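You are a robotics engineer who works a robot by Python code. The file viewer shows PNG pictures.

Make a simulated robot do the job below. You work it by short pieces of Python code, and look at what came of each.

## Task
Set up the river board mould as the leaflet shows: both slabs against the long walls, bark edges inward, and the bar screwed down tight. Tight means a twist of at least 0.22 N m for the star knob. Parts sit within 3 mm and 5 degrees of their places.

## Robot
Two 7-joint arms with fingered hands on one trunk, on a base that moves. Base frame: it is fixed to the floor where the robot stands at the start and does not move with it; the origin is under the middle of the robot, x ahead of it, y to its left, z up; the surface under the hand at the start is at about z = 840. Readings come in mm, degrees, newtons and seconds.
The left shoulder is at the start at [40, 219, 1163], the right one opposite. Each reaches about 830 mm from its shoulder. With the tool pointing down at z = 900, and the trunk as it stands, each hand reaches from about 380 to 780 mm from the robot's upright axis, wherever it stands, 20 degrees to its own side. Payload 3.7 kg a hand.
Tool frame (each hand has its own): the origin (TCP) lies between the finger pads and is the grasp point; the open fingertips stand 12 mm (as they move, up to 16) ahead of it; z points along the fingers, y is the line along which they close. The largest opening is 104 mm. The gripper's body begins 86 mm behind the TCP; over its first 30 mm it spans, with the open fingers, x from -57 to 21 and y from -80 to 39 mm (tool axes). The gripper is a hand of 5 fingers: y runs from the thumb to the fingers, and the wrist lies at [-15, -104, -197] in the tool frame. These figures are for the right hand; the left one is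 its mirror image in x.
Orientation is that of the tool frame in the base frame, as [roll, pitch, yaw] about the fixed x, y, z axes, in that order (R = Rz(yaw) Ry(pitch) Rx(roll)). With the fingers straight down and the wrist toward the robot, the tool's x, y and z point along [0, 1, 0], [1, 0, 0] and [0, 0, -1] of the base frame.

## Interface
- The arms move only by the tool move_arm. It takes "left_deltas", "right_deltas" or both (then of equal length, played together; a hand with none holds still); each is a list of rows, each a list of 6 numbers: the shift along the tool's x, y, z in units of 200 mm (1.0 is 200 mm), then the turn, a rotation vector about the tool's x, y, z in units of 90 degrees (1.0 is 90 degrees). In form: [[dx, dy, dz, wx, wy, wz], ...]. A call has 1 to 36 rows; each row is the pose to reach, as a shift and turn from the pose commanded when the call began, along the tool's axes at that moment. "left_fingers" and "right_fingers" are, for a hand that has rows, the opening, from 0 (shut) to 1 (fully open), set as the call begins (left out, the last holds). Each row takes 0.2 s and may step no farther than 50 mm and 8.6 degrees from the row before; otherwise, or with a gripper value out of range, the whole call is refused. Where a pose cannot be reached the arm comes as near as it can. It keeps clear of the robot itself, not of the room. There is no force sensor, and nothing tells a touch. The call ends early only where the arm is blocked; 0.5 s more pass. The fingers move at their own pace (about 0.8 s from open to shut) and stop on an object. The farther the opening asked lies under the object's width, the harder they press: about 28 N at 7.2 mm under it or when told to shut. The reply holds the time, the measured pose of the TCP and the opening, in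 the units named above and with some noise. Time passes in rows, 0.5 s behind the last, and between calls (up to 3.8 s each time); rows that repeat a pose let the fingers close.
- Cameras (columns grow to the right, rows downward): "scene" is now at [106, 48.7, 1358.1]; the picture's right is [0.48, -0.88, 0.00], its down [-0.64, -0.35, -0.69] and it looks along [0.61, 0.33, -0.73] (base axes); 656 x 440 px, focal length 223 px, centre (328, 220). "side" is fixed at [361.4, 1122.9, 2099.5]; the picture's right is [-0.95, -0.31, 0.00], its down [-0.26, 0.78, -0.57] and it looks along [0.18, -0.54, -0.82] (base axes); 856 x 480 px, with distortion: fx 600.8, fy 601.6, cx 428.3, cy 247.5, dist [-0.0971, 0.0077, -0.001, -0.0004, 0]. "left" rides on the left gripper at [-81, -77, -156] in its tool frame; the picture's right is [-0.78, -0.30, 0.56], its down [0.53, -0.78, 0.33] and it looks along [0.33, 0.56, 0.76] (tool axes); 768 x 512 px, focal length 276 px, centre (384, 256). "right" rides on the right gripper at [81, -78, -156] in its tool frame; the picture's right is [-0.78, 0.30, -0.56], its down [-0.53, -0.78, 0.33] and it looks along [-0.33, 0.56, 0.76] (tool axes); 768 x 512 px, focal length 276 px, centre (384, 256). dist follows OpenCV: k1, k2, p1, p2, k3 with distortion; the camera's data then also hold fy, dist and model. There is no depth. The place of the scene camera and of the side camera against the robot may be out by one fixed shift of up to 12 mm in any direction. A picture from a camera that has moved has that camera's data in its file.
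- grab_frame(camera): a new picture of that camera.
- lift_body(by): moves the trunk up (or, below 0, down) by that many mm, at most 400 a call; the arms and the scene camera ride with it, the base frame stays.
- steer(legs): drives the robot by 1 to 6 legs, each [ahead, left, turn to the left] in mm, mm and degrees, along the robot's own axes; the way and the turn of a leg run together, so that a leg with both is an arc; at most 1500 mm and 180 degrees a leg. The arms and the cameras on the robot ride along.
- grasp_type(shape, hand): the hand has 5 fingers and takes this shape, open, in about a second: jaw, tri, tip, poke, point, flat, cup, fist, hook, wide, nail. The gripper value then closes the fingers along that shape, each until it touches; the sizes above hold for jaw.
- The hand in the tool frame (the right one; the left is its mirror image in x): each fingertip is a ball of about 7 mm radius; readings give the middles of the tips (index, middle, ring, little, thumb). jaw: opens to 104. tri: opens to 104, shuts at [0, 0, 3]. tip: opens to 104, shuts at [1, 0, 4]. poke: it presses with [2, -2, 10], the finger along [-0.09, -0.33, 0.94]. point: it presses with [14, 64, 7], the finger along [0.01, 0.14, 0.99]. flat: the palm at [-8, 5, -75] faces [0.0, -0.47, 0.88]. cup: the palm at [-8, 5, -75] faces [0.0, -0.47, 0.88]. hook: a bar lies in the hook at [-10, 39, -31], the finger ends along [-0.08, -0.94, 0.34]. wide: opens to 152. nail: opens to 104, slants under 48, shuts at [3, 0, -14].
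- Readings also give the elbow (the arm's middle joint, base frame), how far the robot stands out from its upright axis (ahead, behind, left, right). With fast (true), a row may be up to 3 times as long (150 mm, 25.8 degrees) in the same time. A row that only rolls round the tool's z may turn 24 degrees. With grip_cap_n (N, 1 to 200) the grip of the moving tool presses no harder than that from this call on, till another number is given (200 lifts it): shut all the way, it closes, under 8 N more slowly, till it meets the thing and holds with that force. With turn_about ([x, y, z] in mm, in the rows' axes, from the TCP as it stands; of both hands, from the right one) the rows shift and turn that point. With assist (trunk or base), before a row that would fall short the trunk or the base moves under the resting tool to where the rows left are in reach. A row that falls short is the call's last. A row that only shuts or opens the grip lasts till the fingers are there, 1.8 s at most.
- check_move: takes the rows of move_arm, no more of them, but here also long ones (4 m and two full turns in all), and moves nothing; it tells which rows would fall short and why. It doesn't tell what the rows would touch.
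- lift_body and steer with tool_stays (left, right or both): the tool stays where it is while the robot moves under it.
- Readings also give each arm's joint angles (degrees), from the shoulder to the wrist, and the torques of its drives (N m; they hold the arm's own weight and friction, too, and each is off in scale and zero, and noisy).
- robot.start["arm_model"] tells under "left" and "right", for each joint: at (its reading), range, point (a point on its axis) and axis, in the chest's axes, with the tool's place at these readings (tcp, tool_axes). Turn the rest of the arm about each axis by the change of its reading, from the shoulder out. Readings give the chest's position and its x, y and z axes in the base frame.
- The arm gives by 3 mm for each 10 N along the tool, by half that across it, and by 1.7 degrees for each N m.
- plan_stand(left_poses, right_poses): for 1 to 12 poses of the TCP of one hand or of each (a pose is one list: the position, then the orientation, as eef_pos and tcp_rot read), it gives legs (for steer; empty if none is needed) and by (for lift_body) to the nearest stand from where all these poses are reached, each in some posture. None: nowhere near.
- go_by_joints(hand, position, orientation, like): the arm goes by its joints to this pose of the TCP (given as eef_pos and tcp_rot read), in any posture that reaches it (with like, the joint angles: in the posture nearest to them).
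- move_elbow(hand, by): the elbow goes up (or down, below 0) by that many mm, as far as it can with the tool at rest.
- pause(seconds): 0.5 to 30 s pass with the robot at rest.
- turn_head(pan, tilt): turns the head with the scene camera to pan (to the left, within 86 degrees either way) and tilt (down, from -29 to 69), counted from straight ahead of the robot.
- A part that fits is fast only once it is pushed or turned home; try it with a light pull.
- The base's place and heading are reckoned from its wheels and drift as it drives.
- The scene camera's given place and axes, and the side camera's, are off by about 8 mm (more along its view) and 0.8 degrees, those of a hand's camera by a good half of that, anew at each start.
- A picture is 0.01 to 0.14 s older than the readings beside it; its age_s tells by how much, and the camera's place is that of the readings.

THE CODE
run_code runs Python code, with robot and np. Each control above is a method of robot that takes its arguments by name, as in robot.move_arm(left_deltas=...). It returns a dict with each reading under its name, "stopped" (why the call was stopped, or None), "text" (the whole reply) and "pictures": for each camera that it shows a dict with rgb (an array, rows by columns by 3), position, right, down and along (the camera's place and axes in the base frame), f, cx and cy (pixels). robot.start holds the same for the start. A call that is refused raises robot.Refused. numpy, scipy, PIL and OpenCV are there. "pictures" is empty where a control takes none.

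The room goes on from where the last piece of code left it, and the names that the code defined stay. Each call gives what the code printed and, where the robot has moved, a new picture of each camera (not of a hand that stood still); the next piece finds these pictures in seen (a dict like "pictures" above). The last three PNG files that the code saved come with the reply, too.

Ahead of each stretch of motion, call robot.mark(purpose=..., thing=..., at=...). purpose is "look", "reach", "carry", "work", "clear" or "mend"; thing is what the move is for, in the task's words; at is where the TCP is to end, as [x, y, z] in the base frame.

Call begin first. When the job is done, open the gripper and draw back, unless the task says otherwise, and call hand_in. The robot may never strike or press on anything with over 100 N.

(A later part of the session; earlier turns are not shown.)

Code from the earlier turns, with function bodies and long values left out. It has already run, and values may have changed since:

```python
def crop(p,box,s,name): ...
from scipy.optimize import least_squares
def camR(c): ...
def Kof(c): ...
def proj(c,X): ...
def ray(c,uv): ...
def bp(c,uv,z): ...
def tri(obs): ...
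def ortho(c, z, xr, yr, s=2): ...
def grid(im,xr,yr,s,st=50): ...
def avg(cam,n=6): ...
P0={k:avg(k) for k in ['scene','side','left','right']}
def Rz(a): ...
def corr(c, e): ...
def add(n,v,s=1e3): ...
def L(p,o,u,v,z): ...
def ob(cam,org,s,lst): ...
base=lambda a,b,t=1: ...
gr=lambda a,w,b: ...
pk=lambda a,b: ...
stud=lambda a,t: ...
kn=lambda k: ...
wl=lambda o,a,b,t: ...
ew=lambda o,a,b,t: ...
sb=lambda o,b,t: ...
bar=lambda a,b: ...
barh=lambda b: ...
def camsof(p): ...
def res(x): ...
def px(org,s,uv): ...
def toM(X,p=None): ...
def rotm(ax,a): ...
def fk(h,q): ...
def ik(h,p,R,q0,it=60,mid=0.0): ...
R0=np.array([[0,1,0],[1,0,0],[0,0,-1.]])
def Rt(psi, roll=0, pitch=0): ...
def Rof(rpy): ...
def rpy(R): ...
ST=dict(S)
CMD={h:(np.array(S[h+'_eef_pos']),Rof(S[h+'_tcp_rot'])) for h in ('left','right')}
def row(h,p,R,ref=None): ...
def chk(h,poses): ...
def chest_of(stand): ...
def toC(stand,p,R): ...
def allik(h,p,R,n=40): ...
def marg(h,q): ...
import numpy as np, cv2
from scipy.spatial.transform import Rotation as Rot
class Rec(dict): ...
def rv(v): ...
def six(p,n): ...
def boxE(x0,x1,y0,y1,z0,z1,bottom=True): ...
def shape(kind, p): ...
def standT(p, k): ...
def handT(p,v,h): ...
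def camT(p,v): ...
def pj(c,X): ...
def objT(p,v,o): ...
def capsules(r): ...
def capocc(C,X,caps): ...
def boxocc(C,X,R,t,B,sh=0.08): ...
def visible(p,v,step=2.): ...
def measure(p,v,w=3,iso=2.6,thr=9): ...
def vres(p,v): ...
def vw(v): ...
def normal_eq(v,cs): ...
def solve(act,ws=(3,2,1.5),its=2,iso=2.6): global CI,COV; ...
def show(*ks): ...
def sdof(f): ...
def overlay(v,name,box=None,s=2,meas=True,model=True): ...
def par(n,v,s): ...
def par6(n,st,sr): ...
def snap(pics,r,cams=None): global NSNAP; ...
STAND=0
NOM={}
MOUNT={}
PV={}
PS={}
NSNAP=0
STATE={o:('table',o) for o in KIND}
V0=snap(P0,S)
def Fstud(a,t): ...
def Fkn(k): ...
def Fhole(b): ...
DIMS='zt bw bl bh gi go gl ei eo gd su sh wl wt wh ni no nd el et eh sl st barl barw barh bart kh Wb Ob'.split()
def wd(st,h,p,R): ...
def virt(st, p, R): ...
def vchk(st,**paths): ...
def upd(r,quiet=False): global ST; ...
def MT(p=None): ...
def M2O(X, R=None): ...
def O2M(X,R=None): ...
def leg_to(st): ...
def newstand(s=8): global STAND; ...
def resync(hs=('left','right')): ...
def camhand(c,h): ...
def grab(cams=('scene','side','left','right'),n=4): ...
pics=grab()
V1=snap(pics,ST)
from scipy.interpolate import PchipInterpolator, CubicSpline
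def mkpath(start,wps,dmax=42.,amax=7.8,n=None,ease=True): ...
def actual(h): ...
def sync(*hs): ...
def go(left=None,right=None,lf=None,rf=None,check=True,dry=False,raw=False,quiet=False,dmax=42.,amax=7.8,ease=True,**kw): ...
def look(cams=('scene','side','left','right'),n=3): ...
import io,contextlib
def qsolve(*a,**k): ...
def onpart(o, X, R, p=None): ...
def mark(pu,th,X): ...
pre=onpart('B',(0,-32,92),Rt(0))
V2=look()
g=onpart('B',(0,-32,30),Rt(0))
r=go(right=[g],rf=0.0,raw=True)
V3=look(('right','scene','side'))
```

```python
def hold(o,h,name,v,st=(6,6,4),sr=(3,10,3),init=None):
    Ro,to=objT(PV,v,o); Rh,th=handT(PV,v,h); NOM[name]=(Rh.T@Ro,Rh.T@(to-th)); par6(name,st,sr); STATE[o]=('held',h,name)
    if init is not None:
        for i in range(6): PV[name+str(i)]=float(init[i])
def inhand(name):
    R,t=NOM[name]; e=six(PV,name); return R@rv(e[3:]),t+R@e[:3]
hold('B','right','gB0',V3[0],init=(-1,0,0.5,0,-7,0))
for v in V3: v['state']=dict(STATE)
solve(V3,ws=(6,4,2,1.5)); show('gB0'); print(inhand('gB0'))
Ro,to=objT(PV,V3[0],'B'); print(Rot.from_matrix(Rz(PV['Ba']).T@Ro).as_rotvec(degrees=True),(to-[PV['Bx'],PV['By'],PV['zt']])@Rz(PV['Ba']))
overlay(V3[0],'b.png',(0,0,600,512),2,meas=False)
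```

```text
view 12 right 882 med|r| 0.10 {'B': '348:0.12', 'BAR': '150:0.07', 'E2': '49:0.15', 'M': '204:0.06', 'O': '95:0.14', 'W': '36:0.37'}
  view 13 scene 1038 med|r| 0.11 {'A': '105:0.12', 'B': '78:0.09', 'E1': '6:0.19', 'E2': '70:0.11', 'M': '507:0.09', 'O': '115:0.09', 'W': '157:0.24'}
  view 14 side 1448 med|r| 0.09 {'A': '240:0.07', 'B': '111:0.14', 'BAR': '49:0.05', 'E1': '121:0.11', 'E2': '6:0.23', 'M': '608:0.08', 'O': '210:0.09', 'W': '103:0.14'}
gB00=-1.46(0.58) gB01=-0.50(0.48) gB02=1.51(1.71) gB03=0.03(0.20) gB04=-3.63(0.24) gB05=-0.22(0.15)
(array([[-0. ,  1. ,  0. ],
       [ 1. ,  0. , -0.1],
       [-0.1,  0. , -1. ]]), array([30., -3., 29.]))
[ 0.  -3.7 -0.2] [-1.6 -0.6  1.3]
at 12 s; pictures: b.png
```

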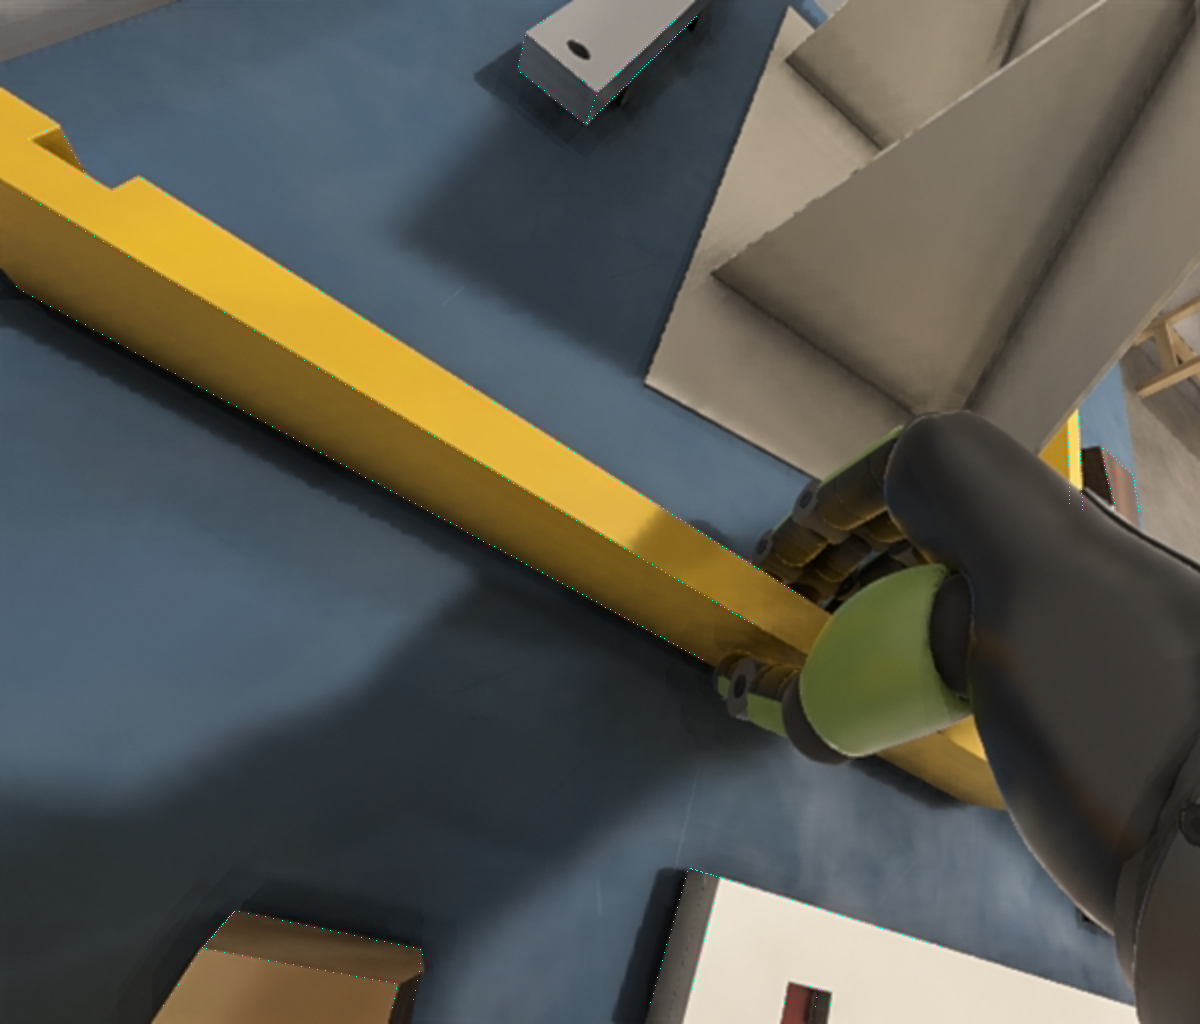

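```python
def handfor(name,t,R=np.eye(3),p=None):
    # hand pose (odometry frame) that puts the held part at t (z from the table top), R in the mould frame
    Ri,ti=inhand(name); Rh=R@Ri.T; th=np.array(t,float)+[0,0,PV['zt']]-Rh@ti; return M2O(th,Rh)
def gu(): return (PV['gi']+PV['go'])/2
mark('carry','long wall',handfor('gB0',(-gu(),0,PV['bh']-PV['gd']))[0])
X0,Q0=CMD['right']
hov=handfor('gB0',(-gu()+2,0,PV['bh']+28))
wps=[(X0+[0,0,45],Q0),M2O((125,-235,975),Rt(-88)),M2O((60,-130,1000),Rt(-58)),M2O((-30,-55,995),Rt(-18)),(hov[0]+M2O((18,0,0))-M2O((0,0,0))+[0,0,50],hov[1]),hov]
r=go(right=wps,dmax=36,amax=6.5); print(r['right_fingertips'])
V4=look(); hold('B','right','gB1',V4[3],st=2,sr=(2,3,2))
for v in V4: v['state']=dict(STATE)
solve(V4,ws=(5,3,1.5)); show('gB1','right','zt')
def relM(o,v):
    def f(p):
        Ro,to=objT(p,v,o); Rm,tm=objT(p,v,'M'); Rr=Rm.T@Ro; a=np.degrees(np.arctan2(Rr[1,0],Rr[0,0])); k=np.round(a/90)*90
        return np.r_[Rm.T@(to-tm),Rot.from_matrix(Rr@Rz(-k)).as_rotvec(degrees=True)]
    y,s=sdof(f); print(o,'in mould:',np.round(y,2).tolist(),'sd',np.round(s,2).tolist()); return y
relM('B',V4[3])
overlay(V4[3],'b.png',(0,0,600,512),2,meas=False)
```

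```text
t 16.6 stopped None
right 21 rows; at M [-79.2 -33.  918.5] off cmd (M axes) [1.92, -2.85, -0.7] [-0.09, -0.27, -2.2] open 2.6 q [104.2, 1.5, -108.1, 126.4, -118.9, 85.0, -55.9] tau [13.23, -2.3, 7.98, 0.58, -1.58, -1.14, -0.71]
[[1.7, 9.8, 5.1], [-10.1, -4.9, -1.4], [-27.4, -1.1, -1.5], [-43.2, 4.9, -13.2], [28.5, 2.7, -6.1]]
  view 15 scene 561 med|r| 0.18 {'A': '106:0.17', 'E1': '6:0.98', 'E2': '50:0.09', 'M': '150:0.31', 'O': '78:0.10', 'W': '171:0.19'}
  view 16 side 1204 med|r| 0.14 {'A': '240:0.07', 'B': '10:0.22', 'BAR': '49:0.04', 'E1': '121:0.10', 'E2': '109:0.10', 'M': '416:0.59', 'O': '208:0.09', 'W': '51:0.18'}
  view 17 left 737 med|r| 0.12 {'A': '245:0.09', 'B': '11:0.23', 'E1': '98:0.16', 'M': '147:0.83', 'O': '236:0.09'}
  view 18 right 1310 med|r| 0.28 {'A': '141:0.20', 'B': '35:0.37', 'BAR': '63:0.09', 'E1': '18:0.31', 'M': '811:0.52', 'O': '242:0.11'}
gB10=3.31(0.57) gB11=-2.85(0.59) gB12=0.22(1.50) gB13=1.15(0.71) gB14=-1.10(0.46) gB15=1.13(0.19) right0=1.92(0.76) right1=-2.96(0.60) right2=-1.44(1.10) right3=0.06(0.06) right4=0.17(0.04) right5=0.56(0.08) zt=842.84(1.38)
B in mould: [-79.43, -5.88, 47.19, 1.01, -1.4, -0.96] sd [0.43, 0.55, 1.39, 0.71, 0.46, 0.17]
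at 17 s; pictures: scene, right, side, b.png
```

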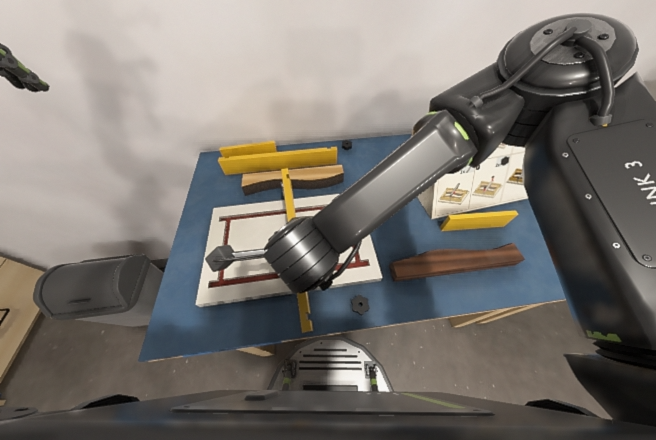

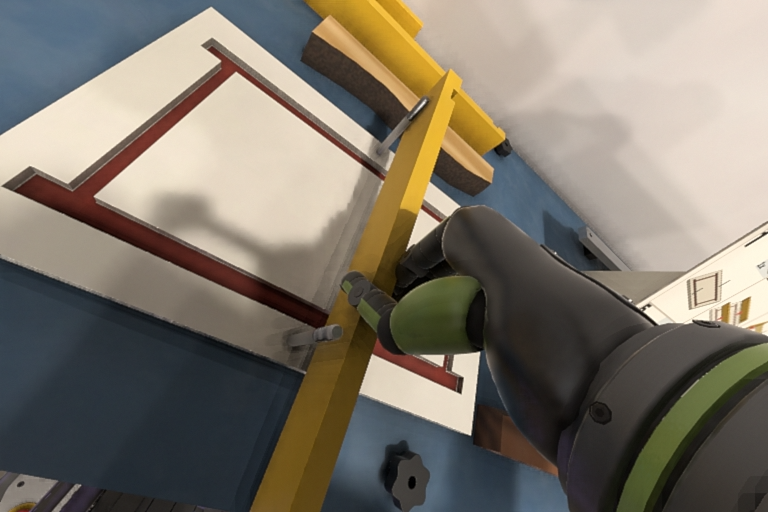

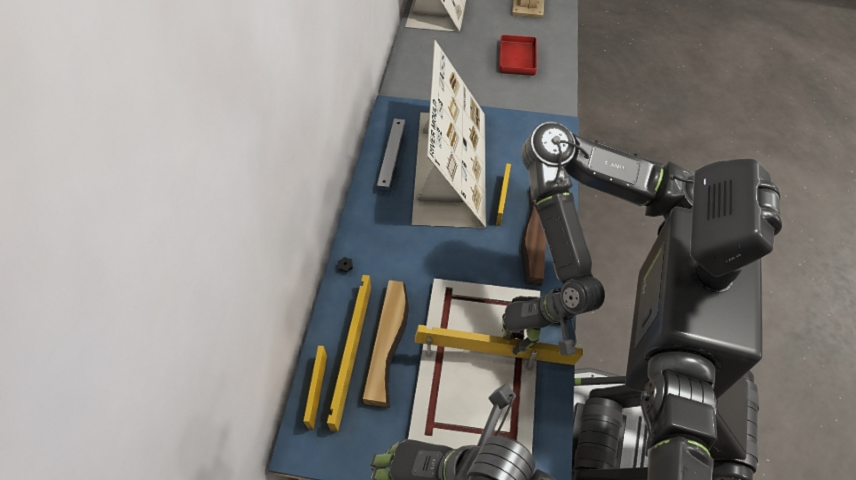

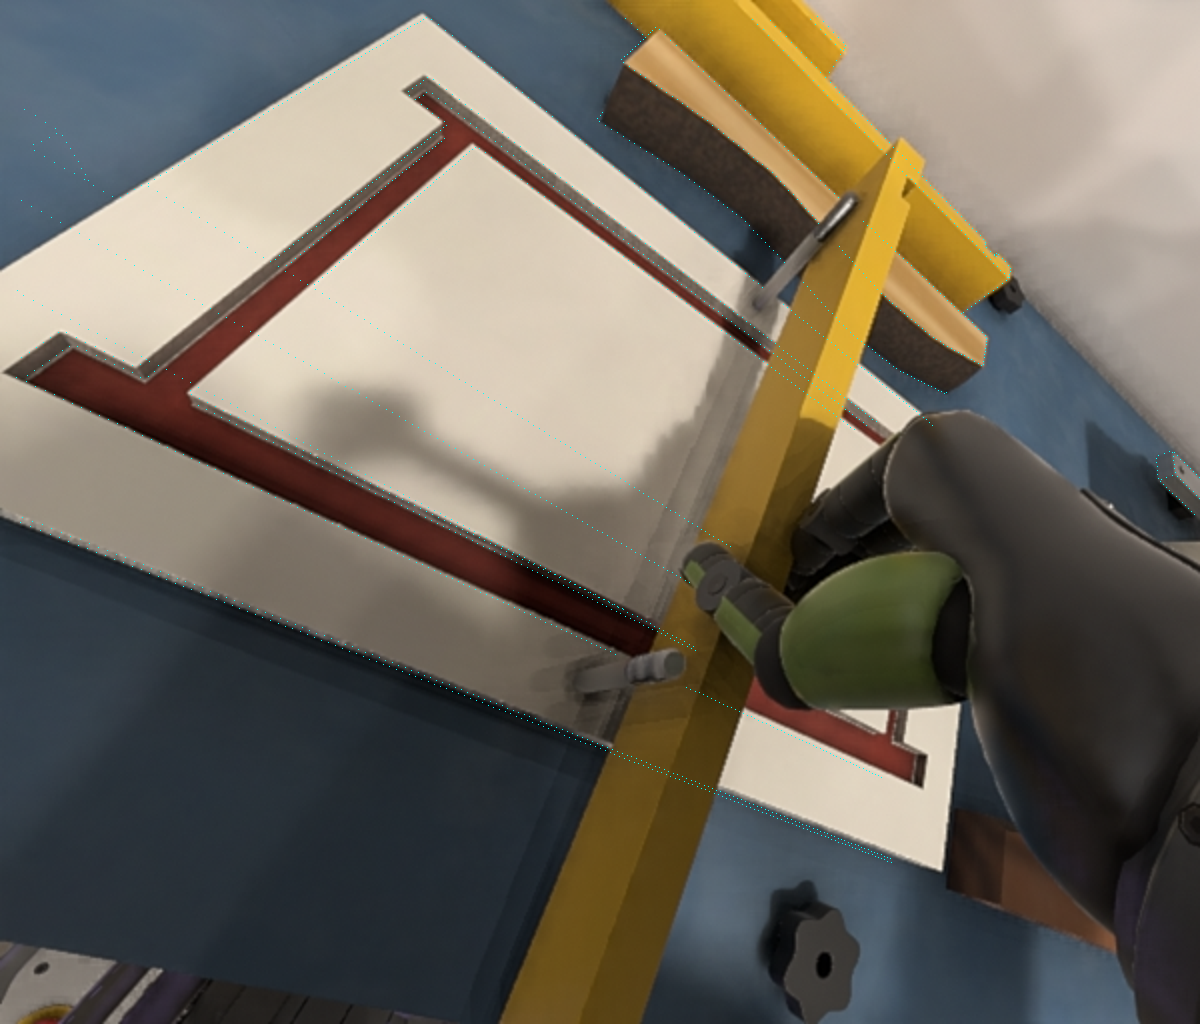

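```python
for v in V4: v.pop('lin',None)
qsolve(V0+V1+V2+V3,ws=(1.5,1.5)); show('right','zt')
def newtable(o,name,s=(6,6,2)):
    old=STATE[o][1]
    for a,ss in zip('xya',s): par(name+a,PV[old+a],ss)
    STATE[o]=('table',name)
def MT(p=None):
    p=p or PV; n=STATE['M'][1]; return Rz(p[n+'a']),np.array([p[n+'x'],p[n+'y'],0])
def inmould(o,name,t,R=np.eye(3),st=3,sr=3):
    NOM[name]=(np.array(R,float),np.array(t,float)); par6(name,st,sr); STATE[o]=('in',name)
newtable('M','M1'); STATE.pop('B')
for v in V4: v['state']=dict(STATE)
solve(V4,ws=(5,3,1.5)); show('Mx','My','Ma','M1x','M1y','M1a')
crop(V4[1]['c'],(395,270,605,400),6,'a.png'); crop(V4[0]['c'],(220,150,400,350),6,'b.png'); crop(V4[3]['c'],(230,50,530,512),2.6,'c.png')
```

```text
right0=0.68(0.95) right1=-2.10(0.71) right2=-1.40(1.32) right3=0.19(0.07) right4=0.14(0.05) right5=0.44(0.10) zt=841.90(1.66)
  view 15 scene 555 med|r| 0.12 {'A': '105:0.10', 'E1': '6:0.21', 'E2': '53:0.11', 'M': '150:0.11', 'O': '72:0.10', 'W': '169:0.22'}
  view 16 side 1229 med|r| 0.09 {'A': '240:0.08', 'BAR': '49:0.05', 'E1': '122:0.11', 'E2': '111:0.08', 'M': '443:0.10', 'O': '208:0.09', 'W': '56:0.17'}
  view 17 left 836 med|r| 0.12 {'A': '245:0.11', 'E1': '97:0.16', 'M': '257:0.20', 'O': '237:0.09'}
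  view 18 right 1658 med|r| 0.13 {'A': '140:0.14', 'BAR': '46:0.08', 'E1': '18:0.11', 'M': '1205:0.14', 'O': '249:0.14'}
Mx=431.71(1.22) My=570.19(0.57) Ma=9.32(0.10) M1x=430.78(1.23) M1y=572.92(0.59) M1a=10.00(0.10)
at 17 s; pictures: a.png, b.png, c.png
```

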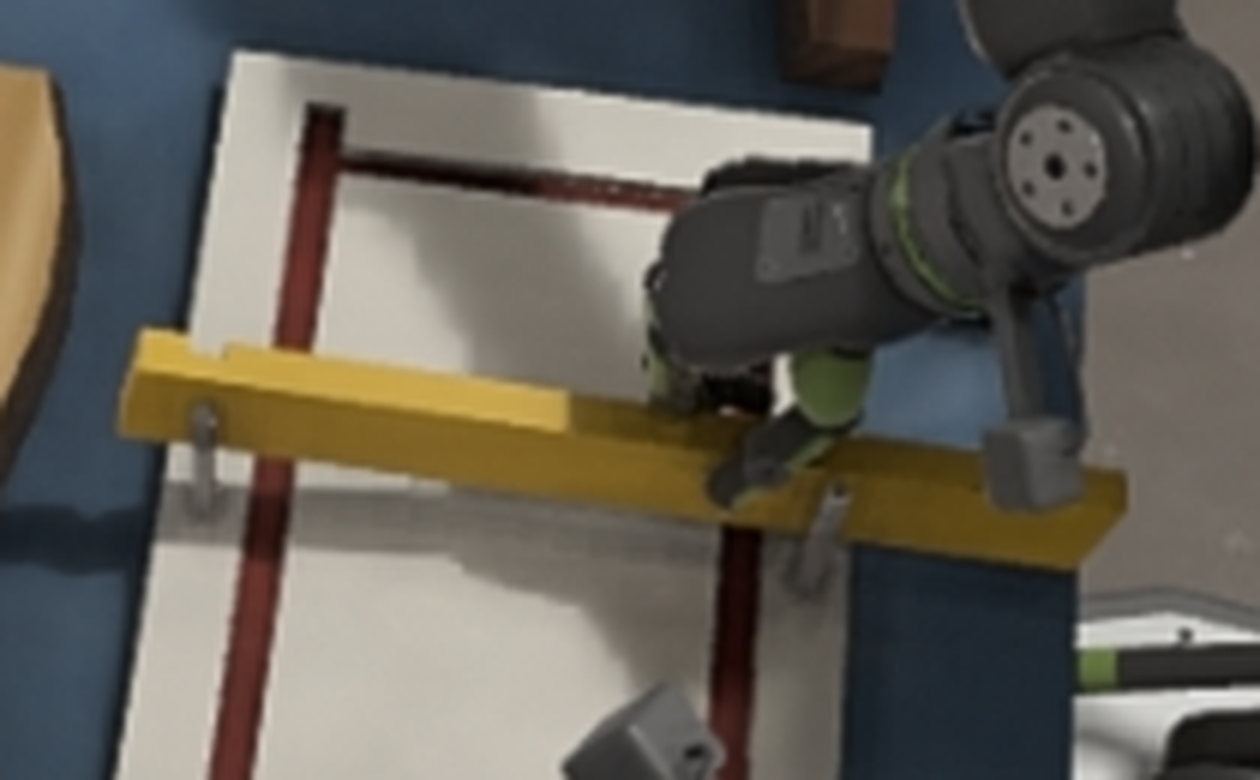

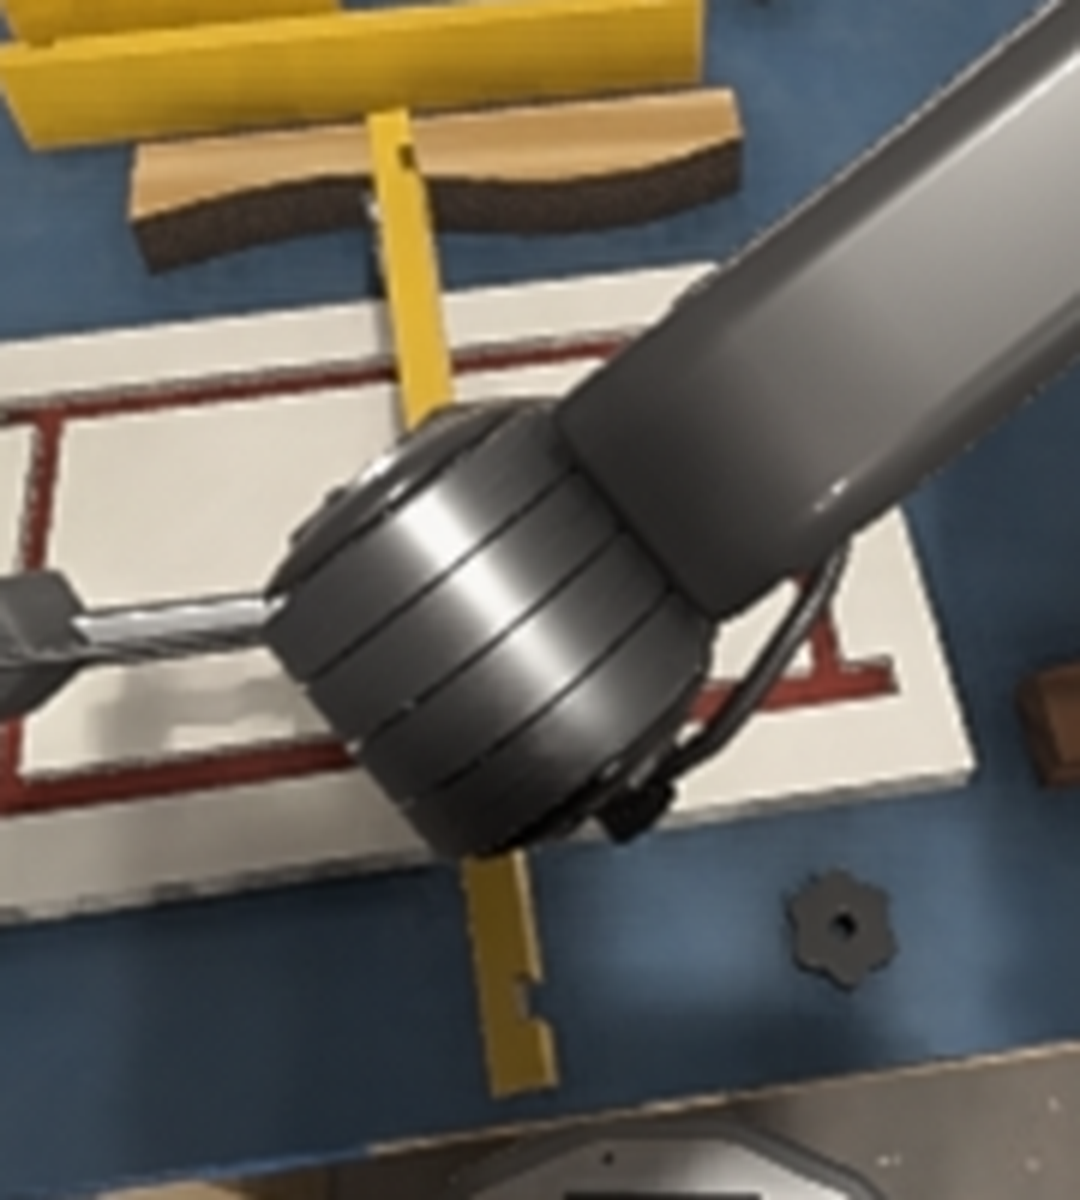

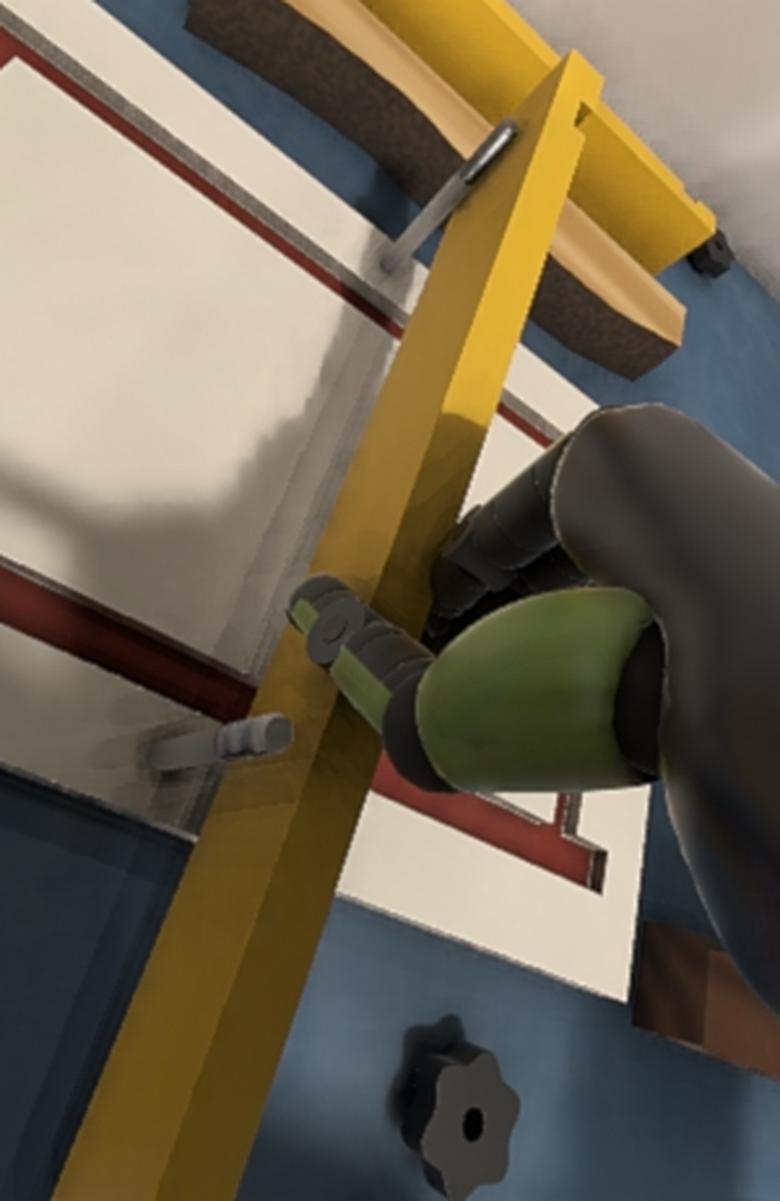

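```python
inmould('B','Bx1',(-47,-15,PV['bh']+28),Rz(-90),st=30,sr=15)
for v in V4: v['state']=dict(STATE)
def Fp(o,f): return lambda p,v:objT(p,v,o)[1]+objT(p,v,o)[0]@np.array(f(p),float)
def Fw(o,a,b,t): return Fp(o,lambda p:(a*p['wt']/2,b*p['wl']/2,t*p['wh']))
def initpts(name,obs):
    ks=[name+str(i) for i in range(6)] if name+'0' in PV else [name+a for a in 'xya']
    def f(x):
        q=dict(PV); q.update(zip(ks,x)); return np.concatenate([pj(camT(q,v),np.array([F(q,v)]))[0]-uv for v,uv,F in obs])
    s=least_squares(f,[PV[k] for k in ks]); PV.update(zip(ks,s.x)); print('init',s.x,'res',s.fun)
initpts('Bx1',[(V4[3],px((230,50),2.6,(573,49)),Fw('B',-1,1,1)),(V4[3],px((230,50),2.6,(603,82)),Fw('B',1,1,1))]+
 [(V4[1],px((395,270),6,a),F) for a,F in [((143,328),Fw('B',1,1,1)),((132,367),Fw('B',-1,1,1)),((119,433),Fw('B',-1,1,0)),((1124,472),Fw('B',1,-1,1)),((1127,503),Fw('B',-1,-1,1)),((1078,570),Fw('B',-1,-1,0))]]+
 [(V4[0],px((220,150),6,a),F) for a,F in [((493,1096),Fw('B',-1,-1,1)),((557,1086),Fw('B',1,-1,1)),((367,113),Fw('B',-1,1,1))]])
solve(V4,ws=(4,2.5,1.5)); y=relM('B',V4[3]); show('Mx','My','Ma','M1x','M1y','M1a','zt','right')
Ro,to=objT(PV,V4[3],'B'); Rh,th=handT(PV,V4[3],'right')
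for n,t in zip(['TCP','index','middle','ring','little','thumb'],[[0,0,0]]+ST['right_fingertips']): print(n,'in wall frame',Ro.T@(th+Rh@np.array(t)-to))
Rm,tm=objT(PV,V4[3],'M')
for s in (1,-1): print('stud top in wall frame',Ro.T@(tm+Rm@np.array([s*PV['su'],0,PV['bh']+PV['sh']])-to))
overlay(V4[3],'b.png',(0,0,600,512),2,meas=False)
```

```text
init [ 4.2 13.1 -3.1  8.3  1.   3.1] res [-0.1  0.2  0.4 -0.2 -0.2  0.1  1.   0.3 -0.2  0.6  0.5 -0.6  0.3  0.9 -0.3 -0.1  0.8 -0.4 -0.9 -0.7  0.3  0.5]
  view 15 scene 569 med|r| 0.13 {'A': '105:0.10', 'B': '25:0.22', 'E1': '6:0.21', 'E2': '53:0.10', 'M': '149:0.11', 'O': '62:0.09', 'W': '169:0.23'}
  view 16 side 1340 med|r| 0.09 {'A': '240:0.08', 'B': '142:0.12', 'BAR': '49:0.05', 'E1': '122:0.11', 'E2': '111:0.08', 'M': '412:0.09', 'O': '208:0.09', 'W': '56:0.17'}
  view 17 left 869 med|r| 0.10 {'A': '245:0.11', 'B': '67:0.07', 'E1': '97:0.15', 'M': '226:0.12', 'O': '234:0.09'}
  view 18 right 2103 med|r| 0.12 {'A': '128:0.14', 'B': '492:0.08', 'BAR': '48:0.08', 'E1': '18:0.11', 'M': '1178:0.14', 'O': '239:0.14'}
B in mould: [-33.63, -19.25, 45.63, 0.06, -8.49, 2.89] sd [0.25, 0.2, 0.42, 0.15, 0.14, 0.08]
Mx=431.54(1.22) My=570.22(0.57) Ma=9.34(0.10) M1x=430.56(1.22) M1y=573.04(0.59) M1a=10.00(0.10) zt=840.49(1.61) right0=-1.05(0.89) right1=-1.00(0.64) right2=-1.41(1.27) right3=0.32(0.06) right4=0.16(0.04) right5=0.31(0.08)
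TCP in wall frame [ 13.6 -41.2  39.1]
index in wall frame [ 12.8 -32.5  32.2]
middle in wall frame [ 23.2 -46.7  41.6]
ring in wall frame [ 40.8 -44.7  41.1]
little in wall frame [ 57.2 -38.1  51.5]
thumb in wall frame [-14.4 -34.6  44.3]
stud top in wall frame [-11.8 153.1  35.6]
stud top in wall frame [-23.  -67.7  68.6]
at 17 s; pictures: b.png
```

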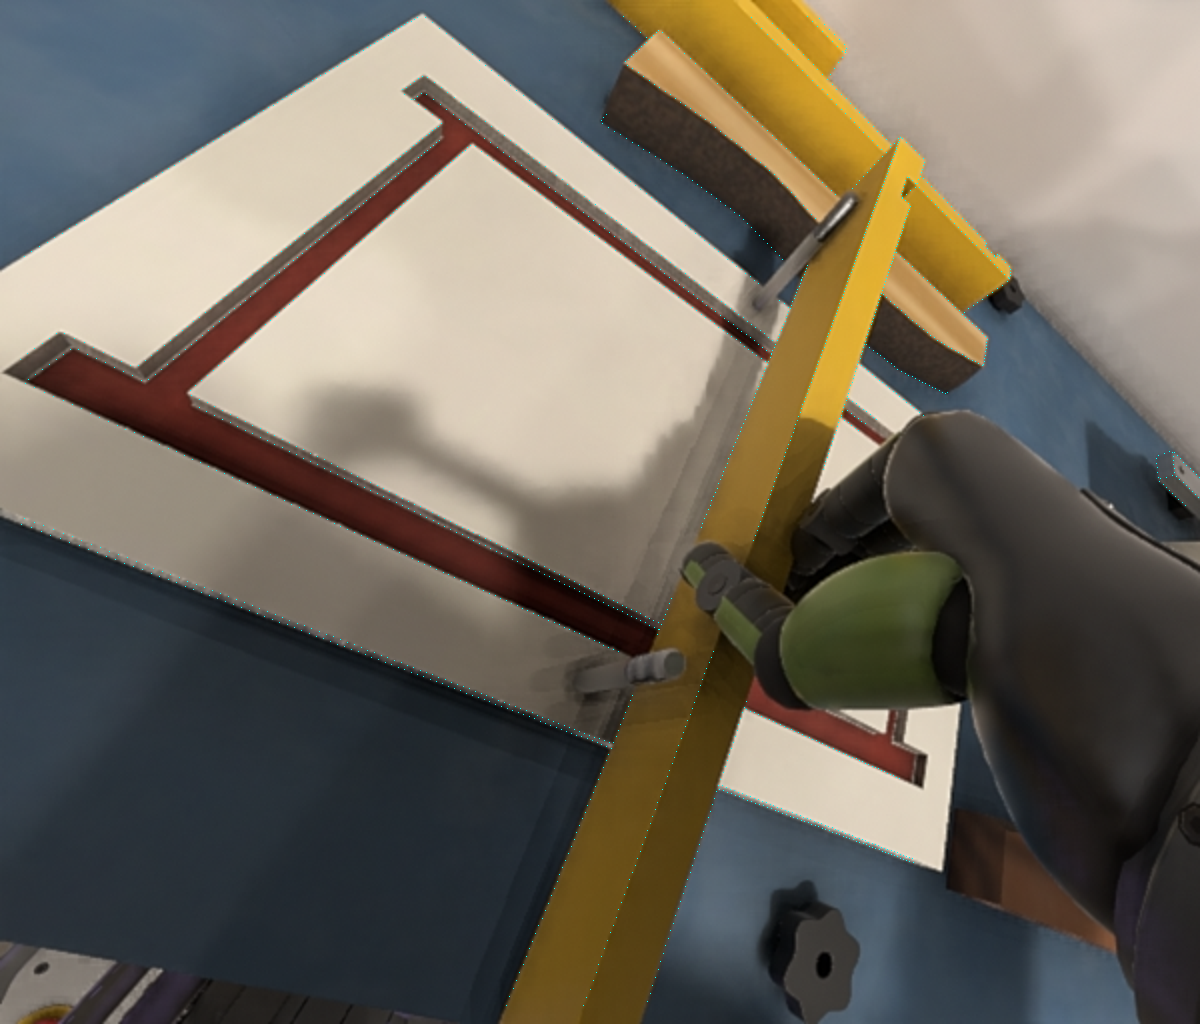

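```python
Ro,to=objT(PV,V4[3],'B'); Rs,ts=standT(PV,STAND)
pin=Rs.T@(to+Ro@np.array([0,-34,38.])-ts); X0,Q0=actual('right'); a0=Q0.T@(pin-X0); a1=np.array([2,-5,3.]); print(O2M(pin),a0)
Q1=M2O((0,0,0),Rt(-88))[1]
dX=CMD['right'][0]-X0
wps=[]
for f in (.25,.5,.75,1):
    Q=Rot.from_rotvec(Rot.from_matrix(Q1@CMD['right'][1].T).as_rotvec()*f).as_matrix()@CMD['right'][1]
    k=np.sin(np.radians(88*(1-f)))/np.sin(np.radians(88))
    wps.append((pin-Q@(a0*k+a1*(1-k))+dX*(1-f)+f*(M2O((0,-3,0))-M2O((0,0,0))),Q))
mark('mend','long wall',wps[-1][0])
r=go(right=wps,amax=6); print(r['right_fingertips'])
crop(robot.grab_frame(camera='side')['pictures']['side'],(395,250,605,400),6,'a.png')
```

```text
[-72.8 -21.1 918.7] [14.4  5.6 -0.5]
t 20.2 stopped None
right 16 rows; at M [-76.7 -32.  920.9] off cmd (M axes) [-2.03, -2.76, -0.78] [-0.54, 0.32, 0.8] open 0.0 q [93.1, -14.5, -100.9, 91.9, -84.0, 115.5, 4.9] tau [16.47, -1.62, 8.07, -2.09, -1.42, 0.11, 0.64]
[[6.0, 12.2, 5.7], [-10.0, 4.2, 4.6], [-27.1, -1.2, -1.2], [-43.2, 4.9, -13.2], [19.4, -6.3, 0.2]]
at 20 s; pictures: scene, right, side, a.png
```

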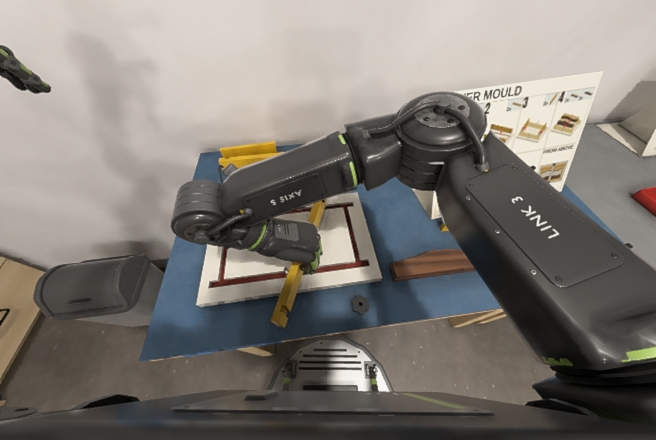

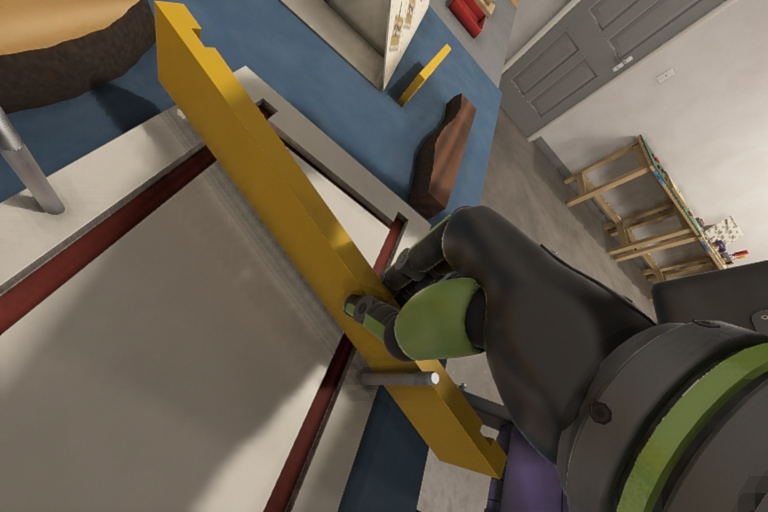

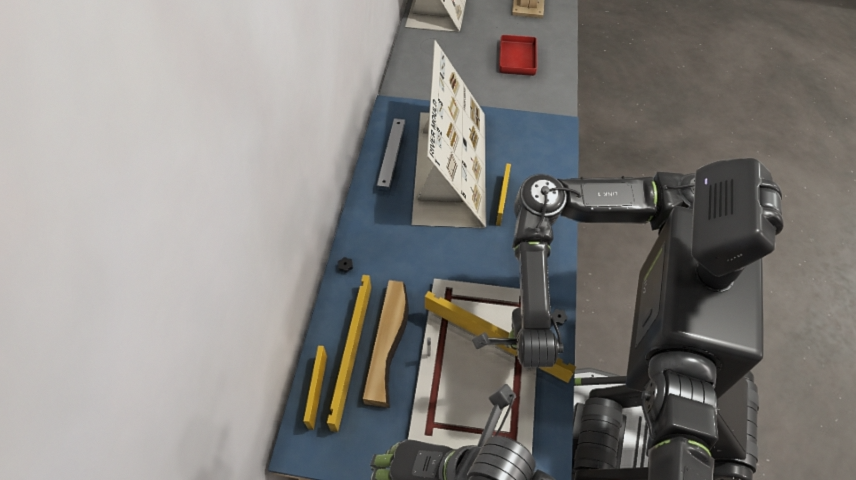

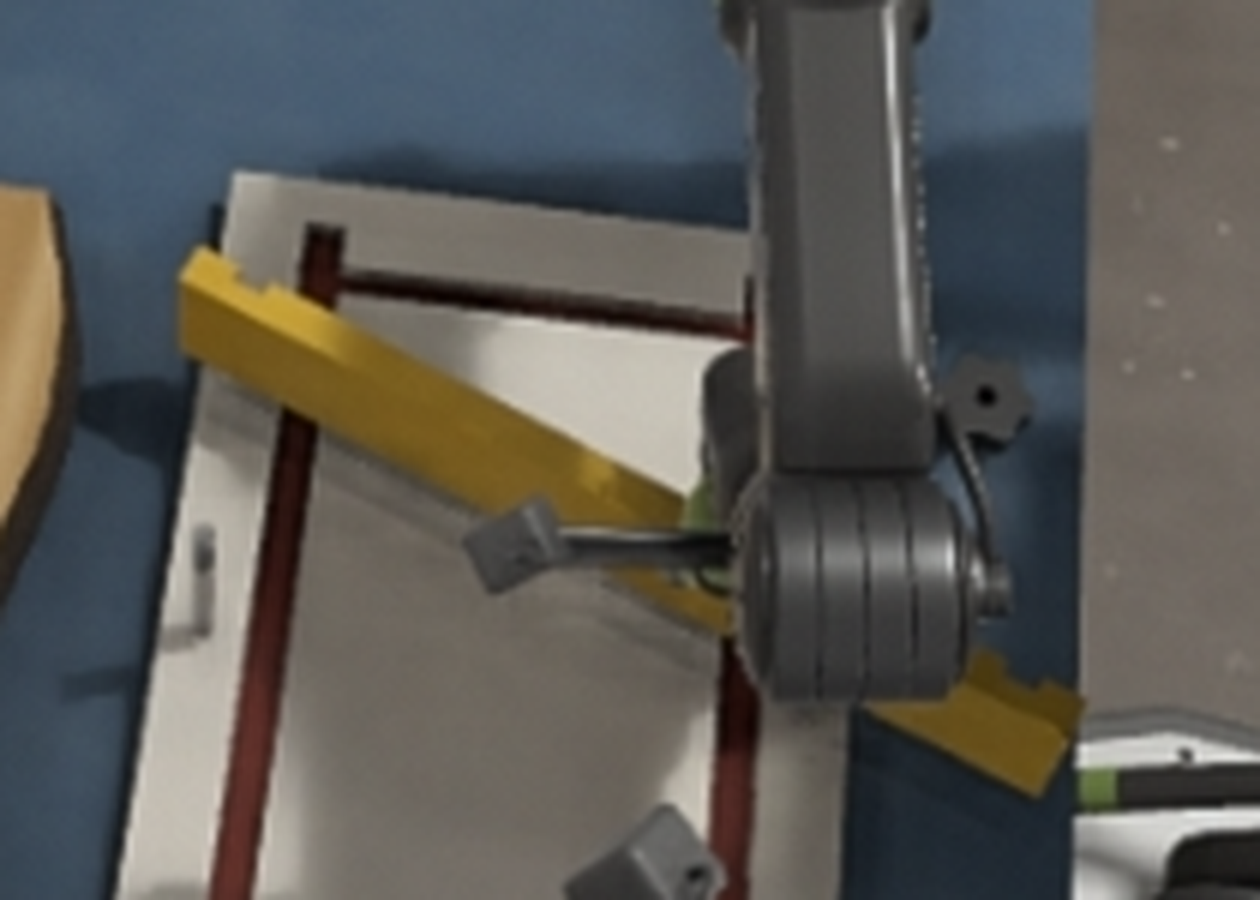

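```python
newtable('M','M2',(3,3,1)); inmould('B','Bx2',(-35,-45,PV['bh']+25),Rz(-112),st=30,sr=15)
V5=look()
initpts('Bx2',[(V5[3],(154,1.5),Fw('B',-1,1,1)),(V5[3],(183,3),Fw('B',1,1,1)),(V5[3],(158,80),Fw('B',-1,1,0))]+
 [(V5[1],px((395,250),6,a),F) for a,F in [((203,246),Fw('B',1,1,1)),((180,277),Fw('B',-1,1,1)),((181,350),Fw('B',-1,1,0)),((1085,705),Fw('B',1,-1,1)),((1040,799),Fw('B',-1,-1,0))]])
solve(V5,ws=(4,2.5,1.5)); y=relM('B',V5[3]); show('M1x','M1y','M1a','M2x','M2y','M2a','zt','right')
def tipsin(o,v,h):
    Ro,to=objT(PV,v,o); Rh,th=handT(PV,v,h)
    for n,t in zip(['TCP','index','middle','ring','little','thumb'],[[0,0,0]]+v['rd'][h+'_fingertips']): print(' ',n,Ro.T@(th+Rh@np.array(t)-to),end='')
    print(); print('  tool turn in part frame',Rot.from_matrix(Ro.T@Rh@R0.T).as_euler('ZXY',degrees=True))
tipsin('B',V5[3],'right')
Ro,to=objT(PV,V5[3],'B');Rm,tm=objT(PV,V5[3],'M')
for s in (1,-1): print('stud in wall frame',[Ro.T@(tm+Rm@np.array([s*PV['su'],0,PV['bh']+z])-to) for z in (25,PV['sh'])])
for a in (1,-1):
    for b in (1,-1): print(Rm.T@(Fw('B',a,b,0)(PV,V5[3])-tm))
overlay(V5[3],'b.png',(0,0,600,512),2,meas=False)
```

```text
init [-0.6  2.1 -8.1  0.7 -0.5 -0.5] res [-0.5 -0.8  0.2  1.1  0.3 -0.3 -0.3  0.1 -0.1  0.2 -0.3 -0.3  0.7 -0.  -0.2  0. ]
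  view 19 scene 412 med|r| 0.09 {'B': '49:0.08', 'E1': '6:0.06', 'M': '284:0.09', 'W': '73:0.16'}
  view 20 side 1187 med|r| 0.09 {'A': '240:0.08', 'B': '88:0.23', 'BAR': '49:0.04', 'E1': '122:0.10', 'E2': '111:0.10', 'M': '370:0.09', 'O': '207:0.09'}
  view 21 left 853 med|r| 0.08 {'A': '245:0.10', 'B': '14:0.41', 'E1': '97:0.12', 'M': '248:0.05', 'O': '249:0.08'}
  view 22 right 1834 med|r| 0.10 {'B': '460:0.07', 'E2': '135:0.22', 'M': '883:0.09', 'O': '92:0.36', 'W': '264:0.12'}
B in mould: [-32.42, -45.25, 37.08, -0.13, -0.54, -22.32] sd [0.22, 0.18, 0.2, 0.17, 0.09, 0.05]
M1x=428.98(0.48) M1y=571.97(0.39) M1a=10.10(0.05) M2x=428.80(0.47) M2y=572.13(0.38) M2a=10.11(0.05) zt=841.38(1.56) right0=-0.33(0.85) right1=-0.57(0.54) right2=-1.72(1.20) right3=0.34(0.03) right4=0.08(0.02) right5=0.20(0.03)
  TCP [  3.9 -45.   42.4]  index [ 12.5 -34.5  36.6]  middle [ 12.  -52.4  38. ]  ring [ 14.2 -70.1  44. ]  little [ 26.5 -82.   56.2]  thumb [-10.  -30.1  41.9]
  tool turn in part frame [25.  -0.8 -0.2]
stud in wall frame [array([-96.5, 116.1,   7.7]), array([-96.5, 116.6,  65.2])]
stud in wall frame [array([-11.8, -90.3,   9.7]), array([-11.8, -89.8,  67.1])]
[ 130.8 -120.8   38.8]
[-201.6   15.7   35.4]
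[ 136.8 -106.2   38.8]
[-195.6   30.3   35.4]
at 20 s; pictures: b.png
```

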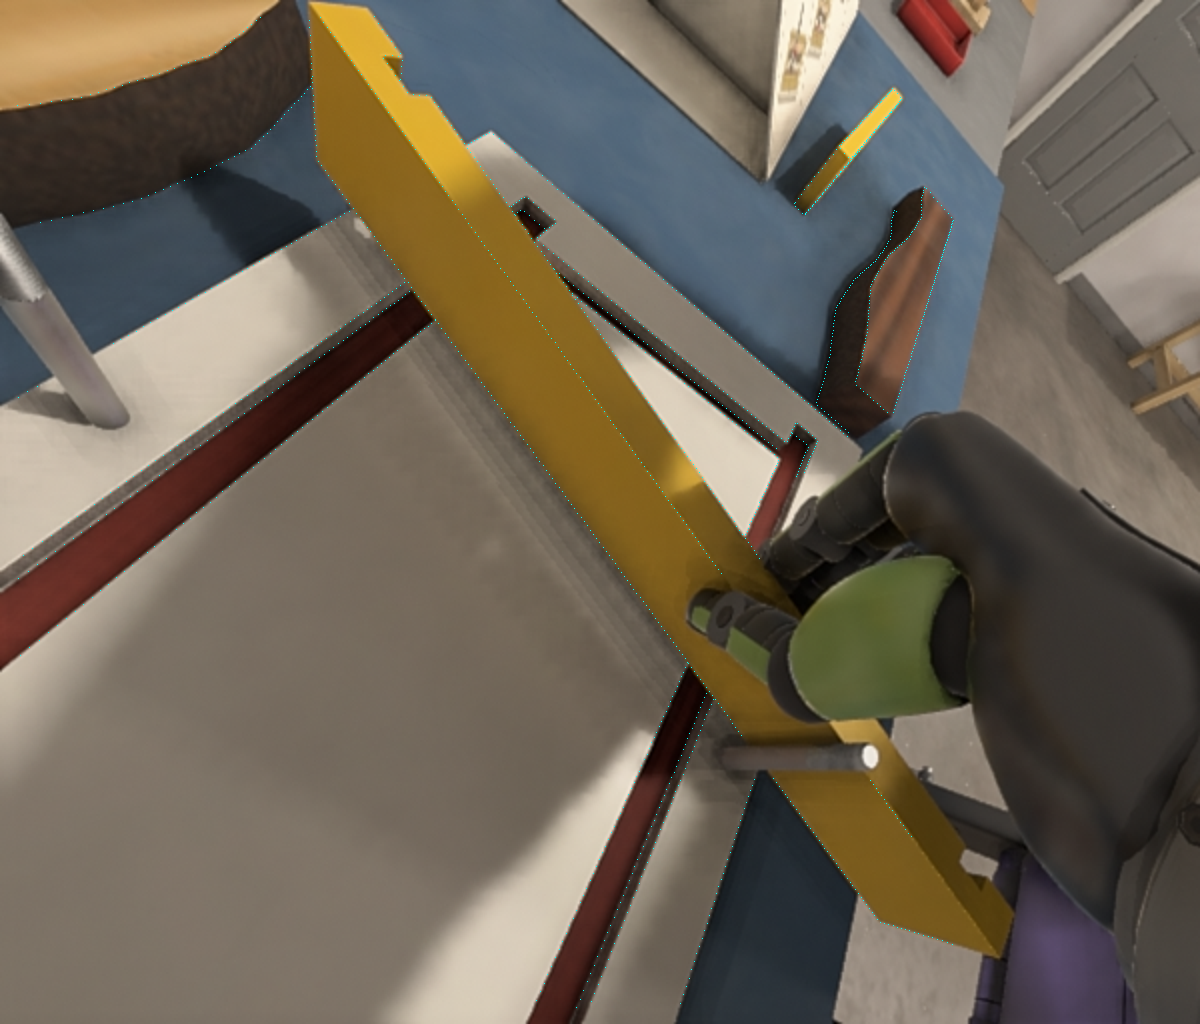

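```python
X0,Q0=CMD['right']
tgt=(X0+[0,0,-15.5],Q0)
mark('mend','long wall',tgt[0])
r=go(right=[tgt],dmax=8); print(r['right_fingertips'])
r=go(right=[tgt],raw=True,rf=0.42); print(r['right_fingertips'])
```

```text
t 21.2 stopped None
right 4 rows; at M [-74.  -31.7 906.4] off cmd (M axes) [-0.14, -2.76, 0.23] [-0.67, 0.11, 0.81] open 0.0 q [91.8, -14.8, -102.6, 91.3, -85.5, 114.4, 4.7] tau [14.72, -2.68, 7.66, -1.42, -1.06, -0.61, 0.52]
[[4.3, 12.5, 5.8], [-12.7, 4.3, 2.7], [-28.2, -2.2, -1.9], [-43.2, 4.9, -13.2], [19.1, -5.0, -0.3]]
t 22.7 stopped None
right 1 rows; at M [-72.  -29.6 904.4] off cmd (M axes) [1.84, -0.64, -1.79] [-0.14, -0.22, 0.11] open 43.5 q [91.7, -14.7, -102.6, 91.3, -85.5, 113.9, 5.4] tau [14.42, -1.02, 5.74, 0.13, -0.09, 0.99, 0.04]
[[5.9, 29.9, 4.1], [-10.6, 28.8, 3.8], [-27.9, 28.6, -0.1], [-43.3, 30.7, -12.6], [0.7, -29.3, 3.5]]
at 23 s; pictures: scene, right, side
```

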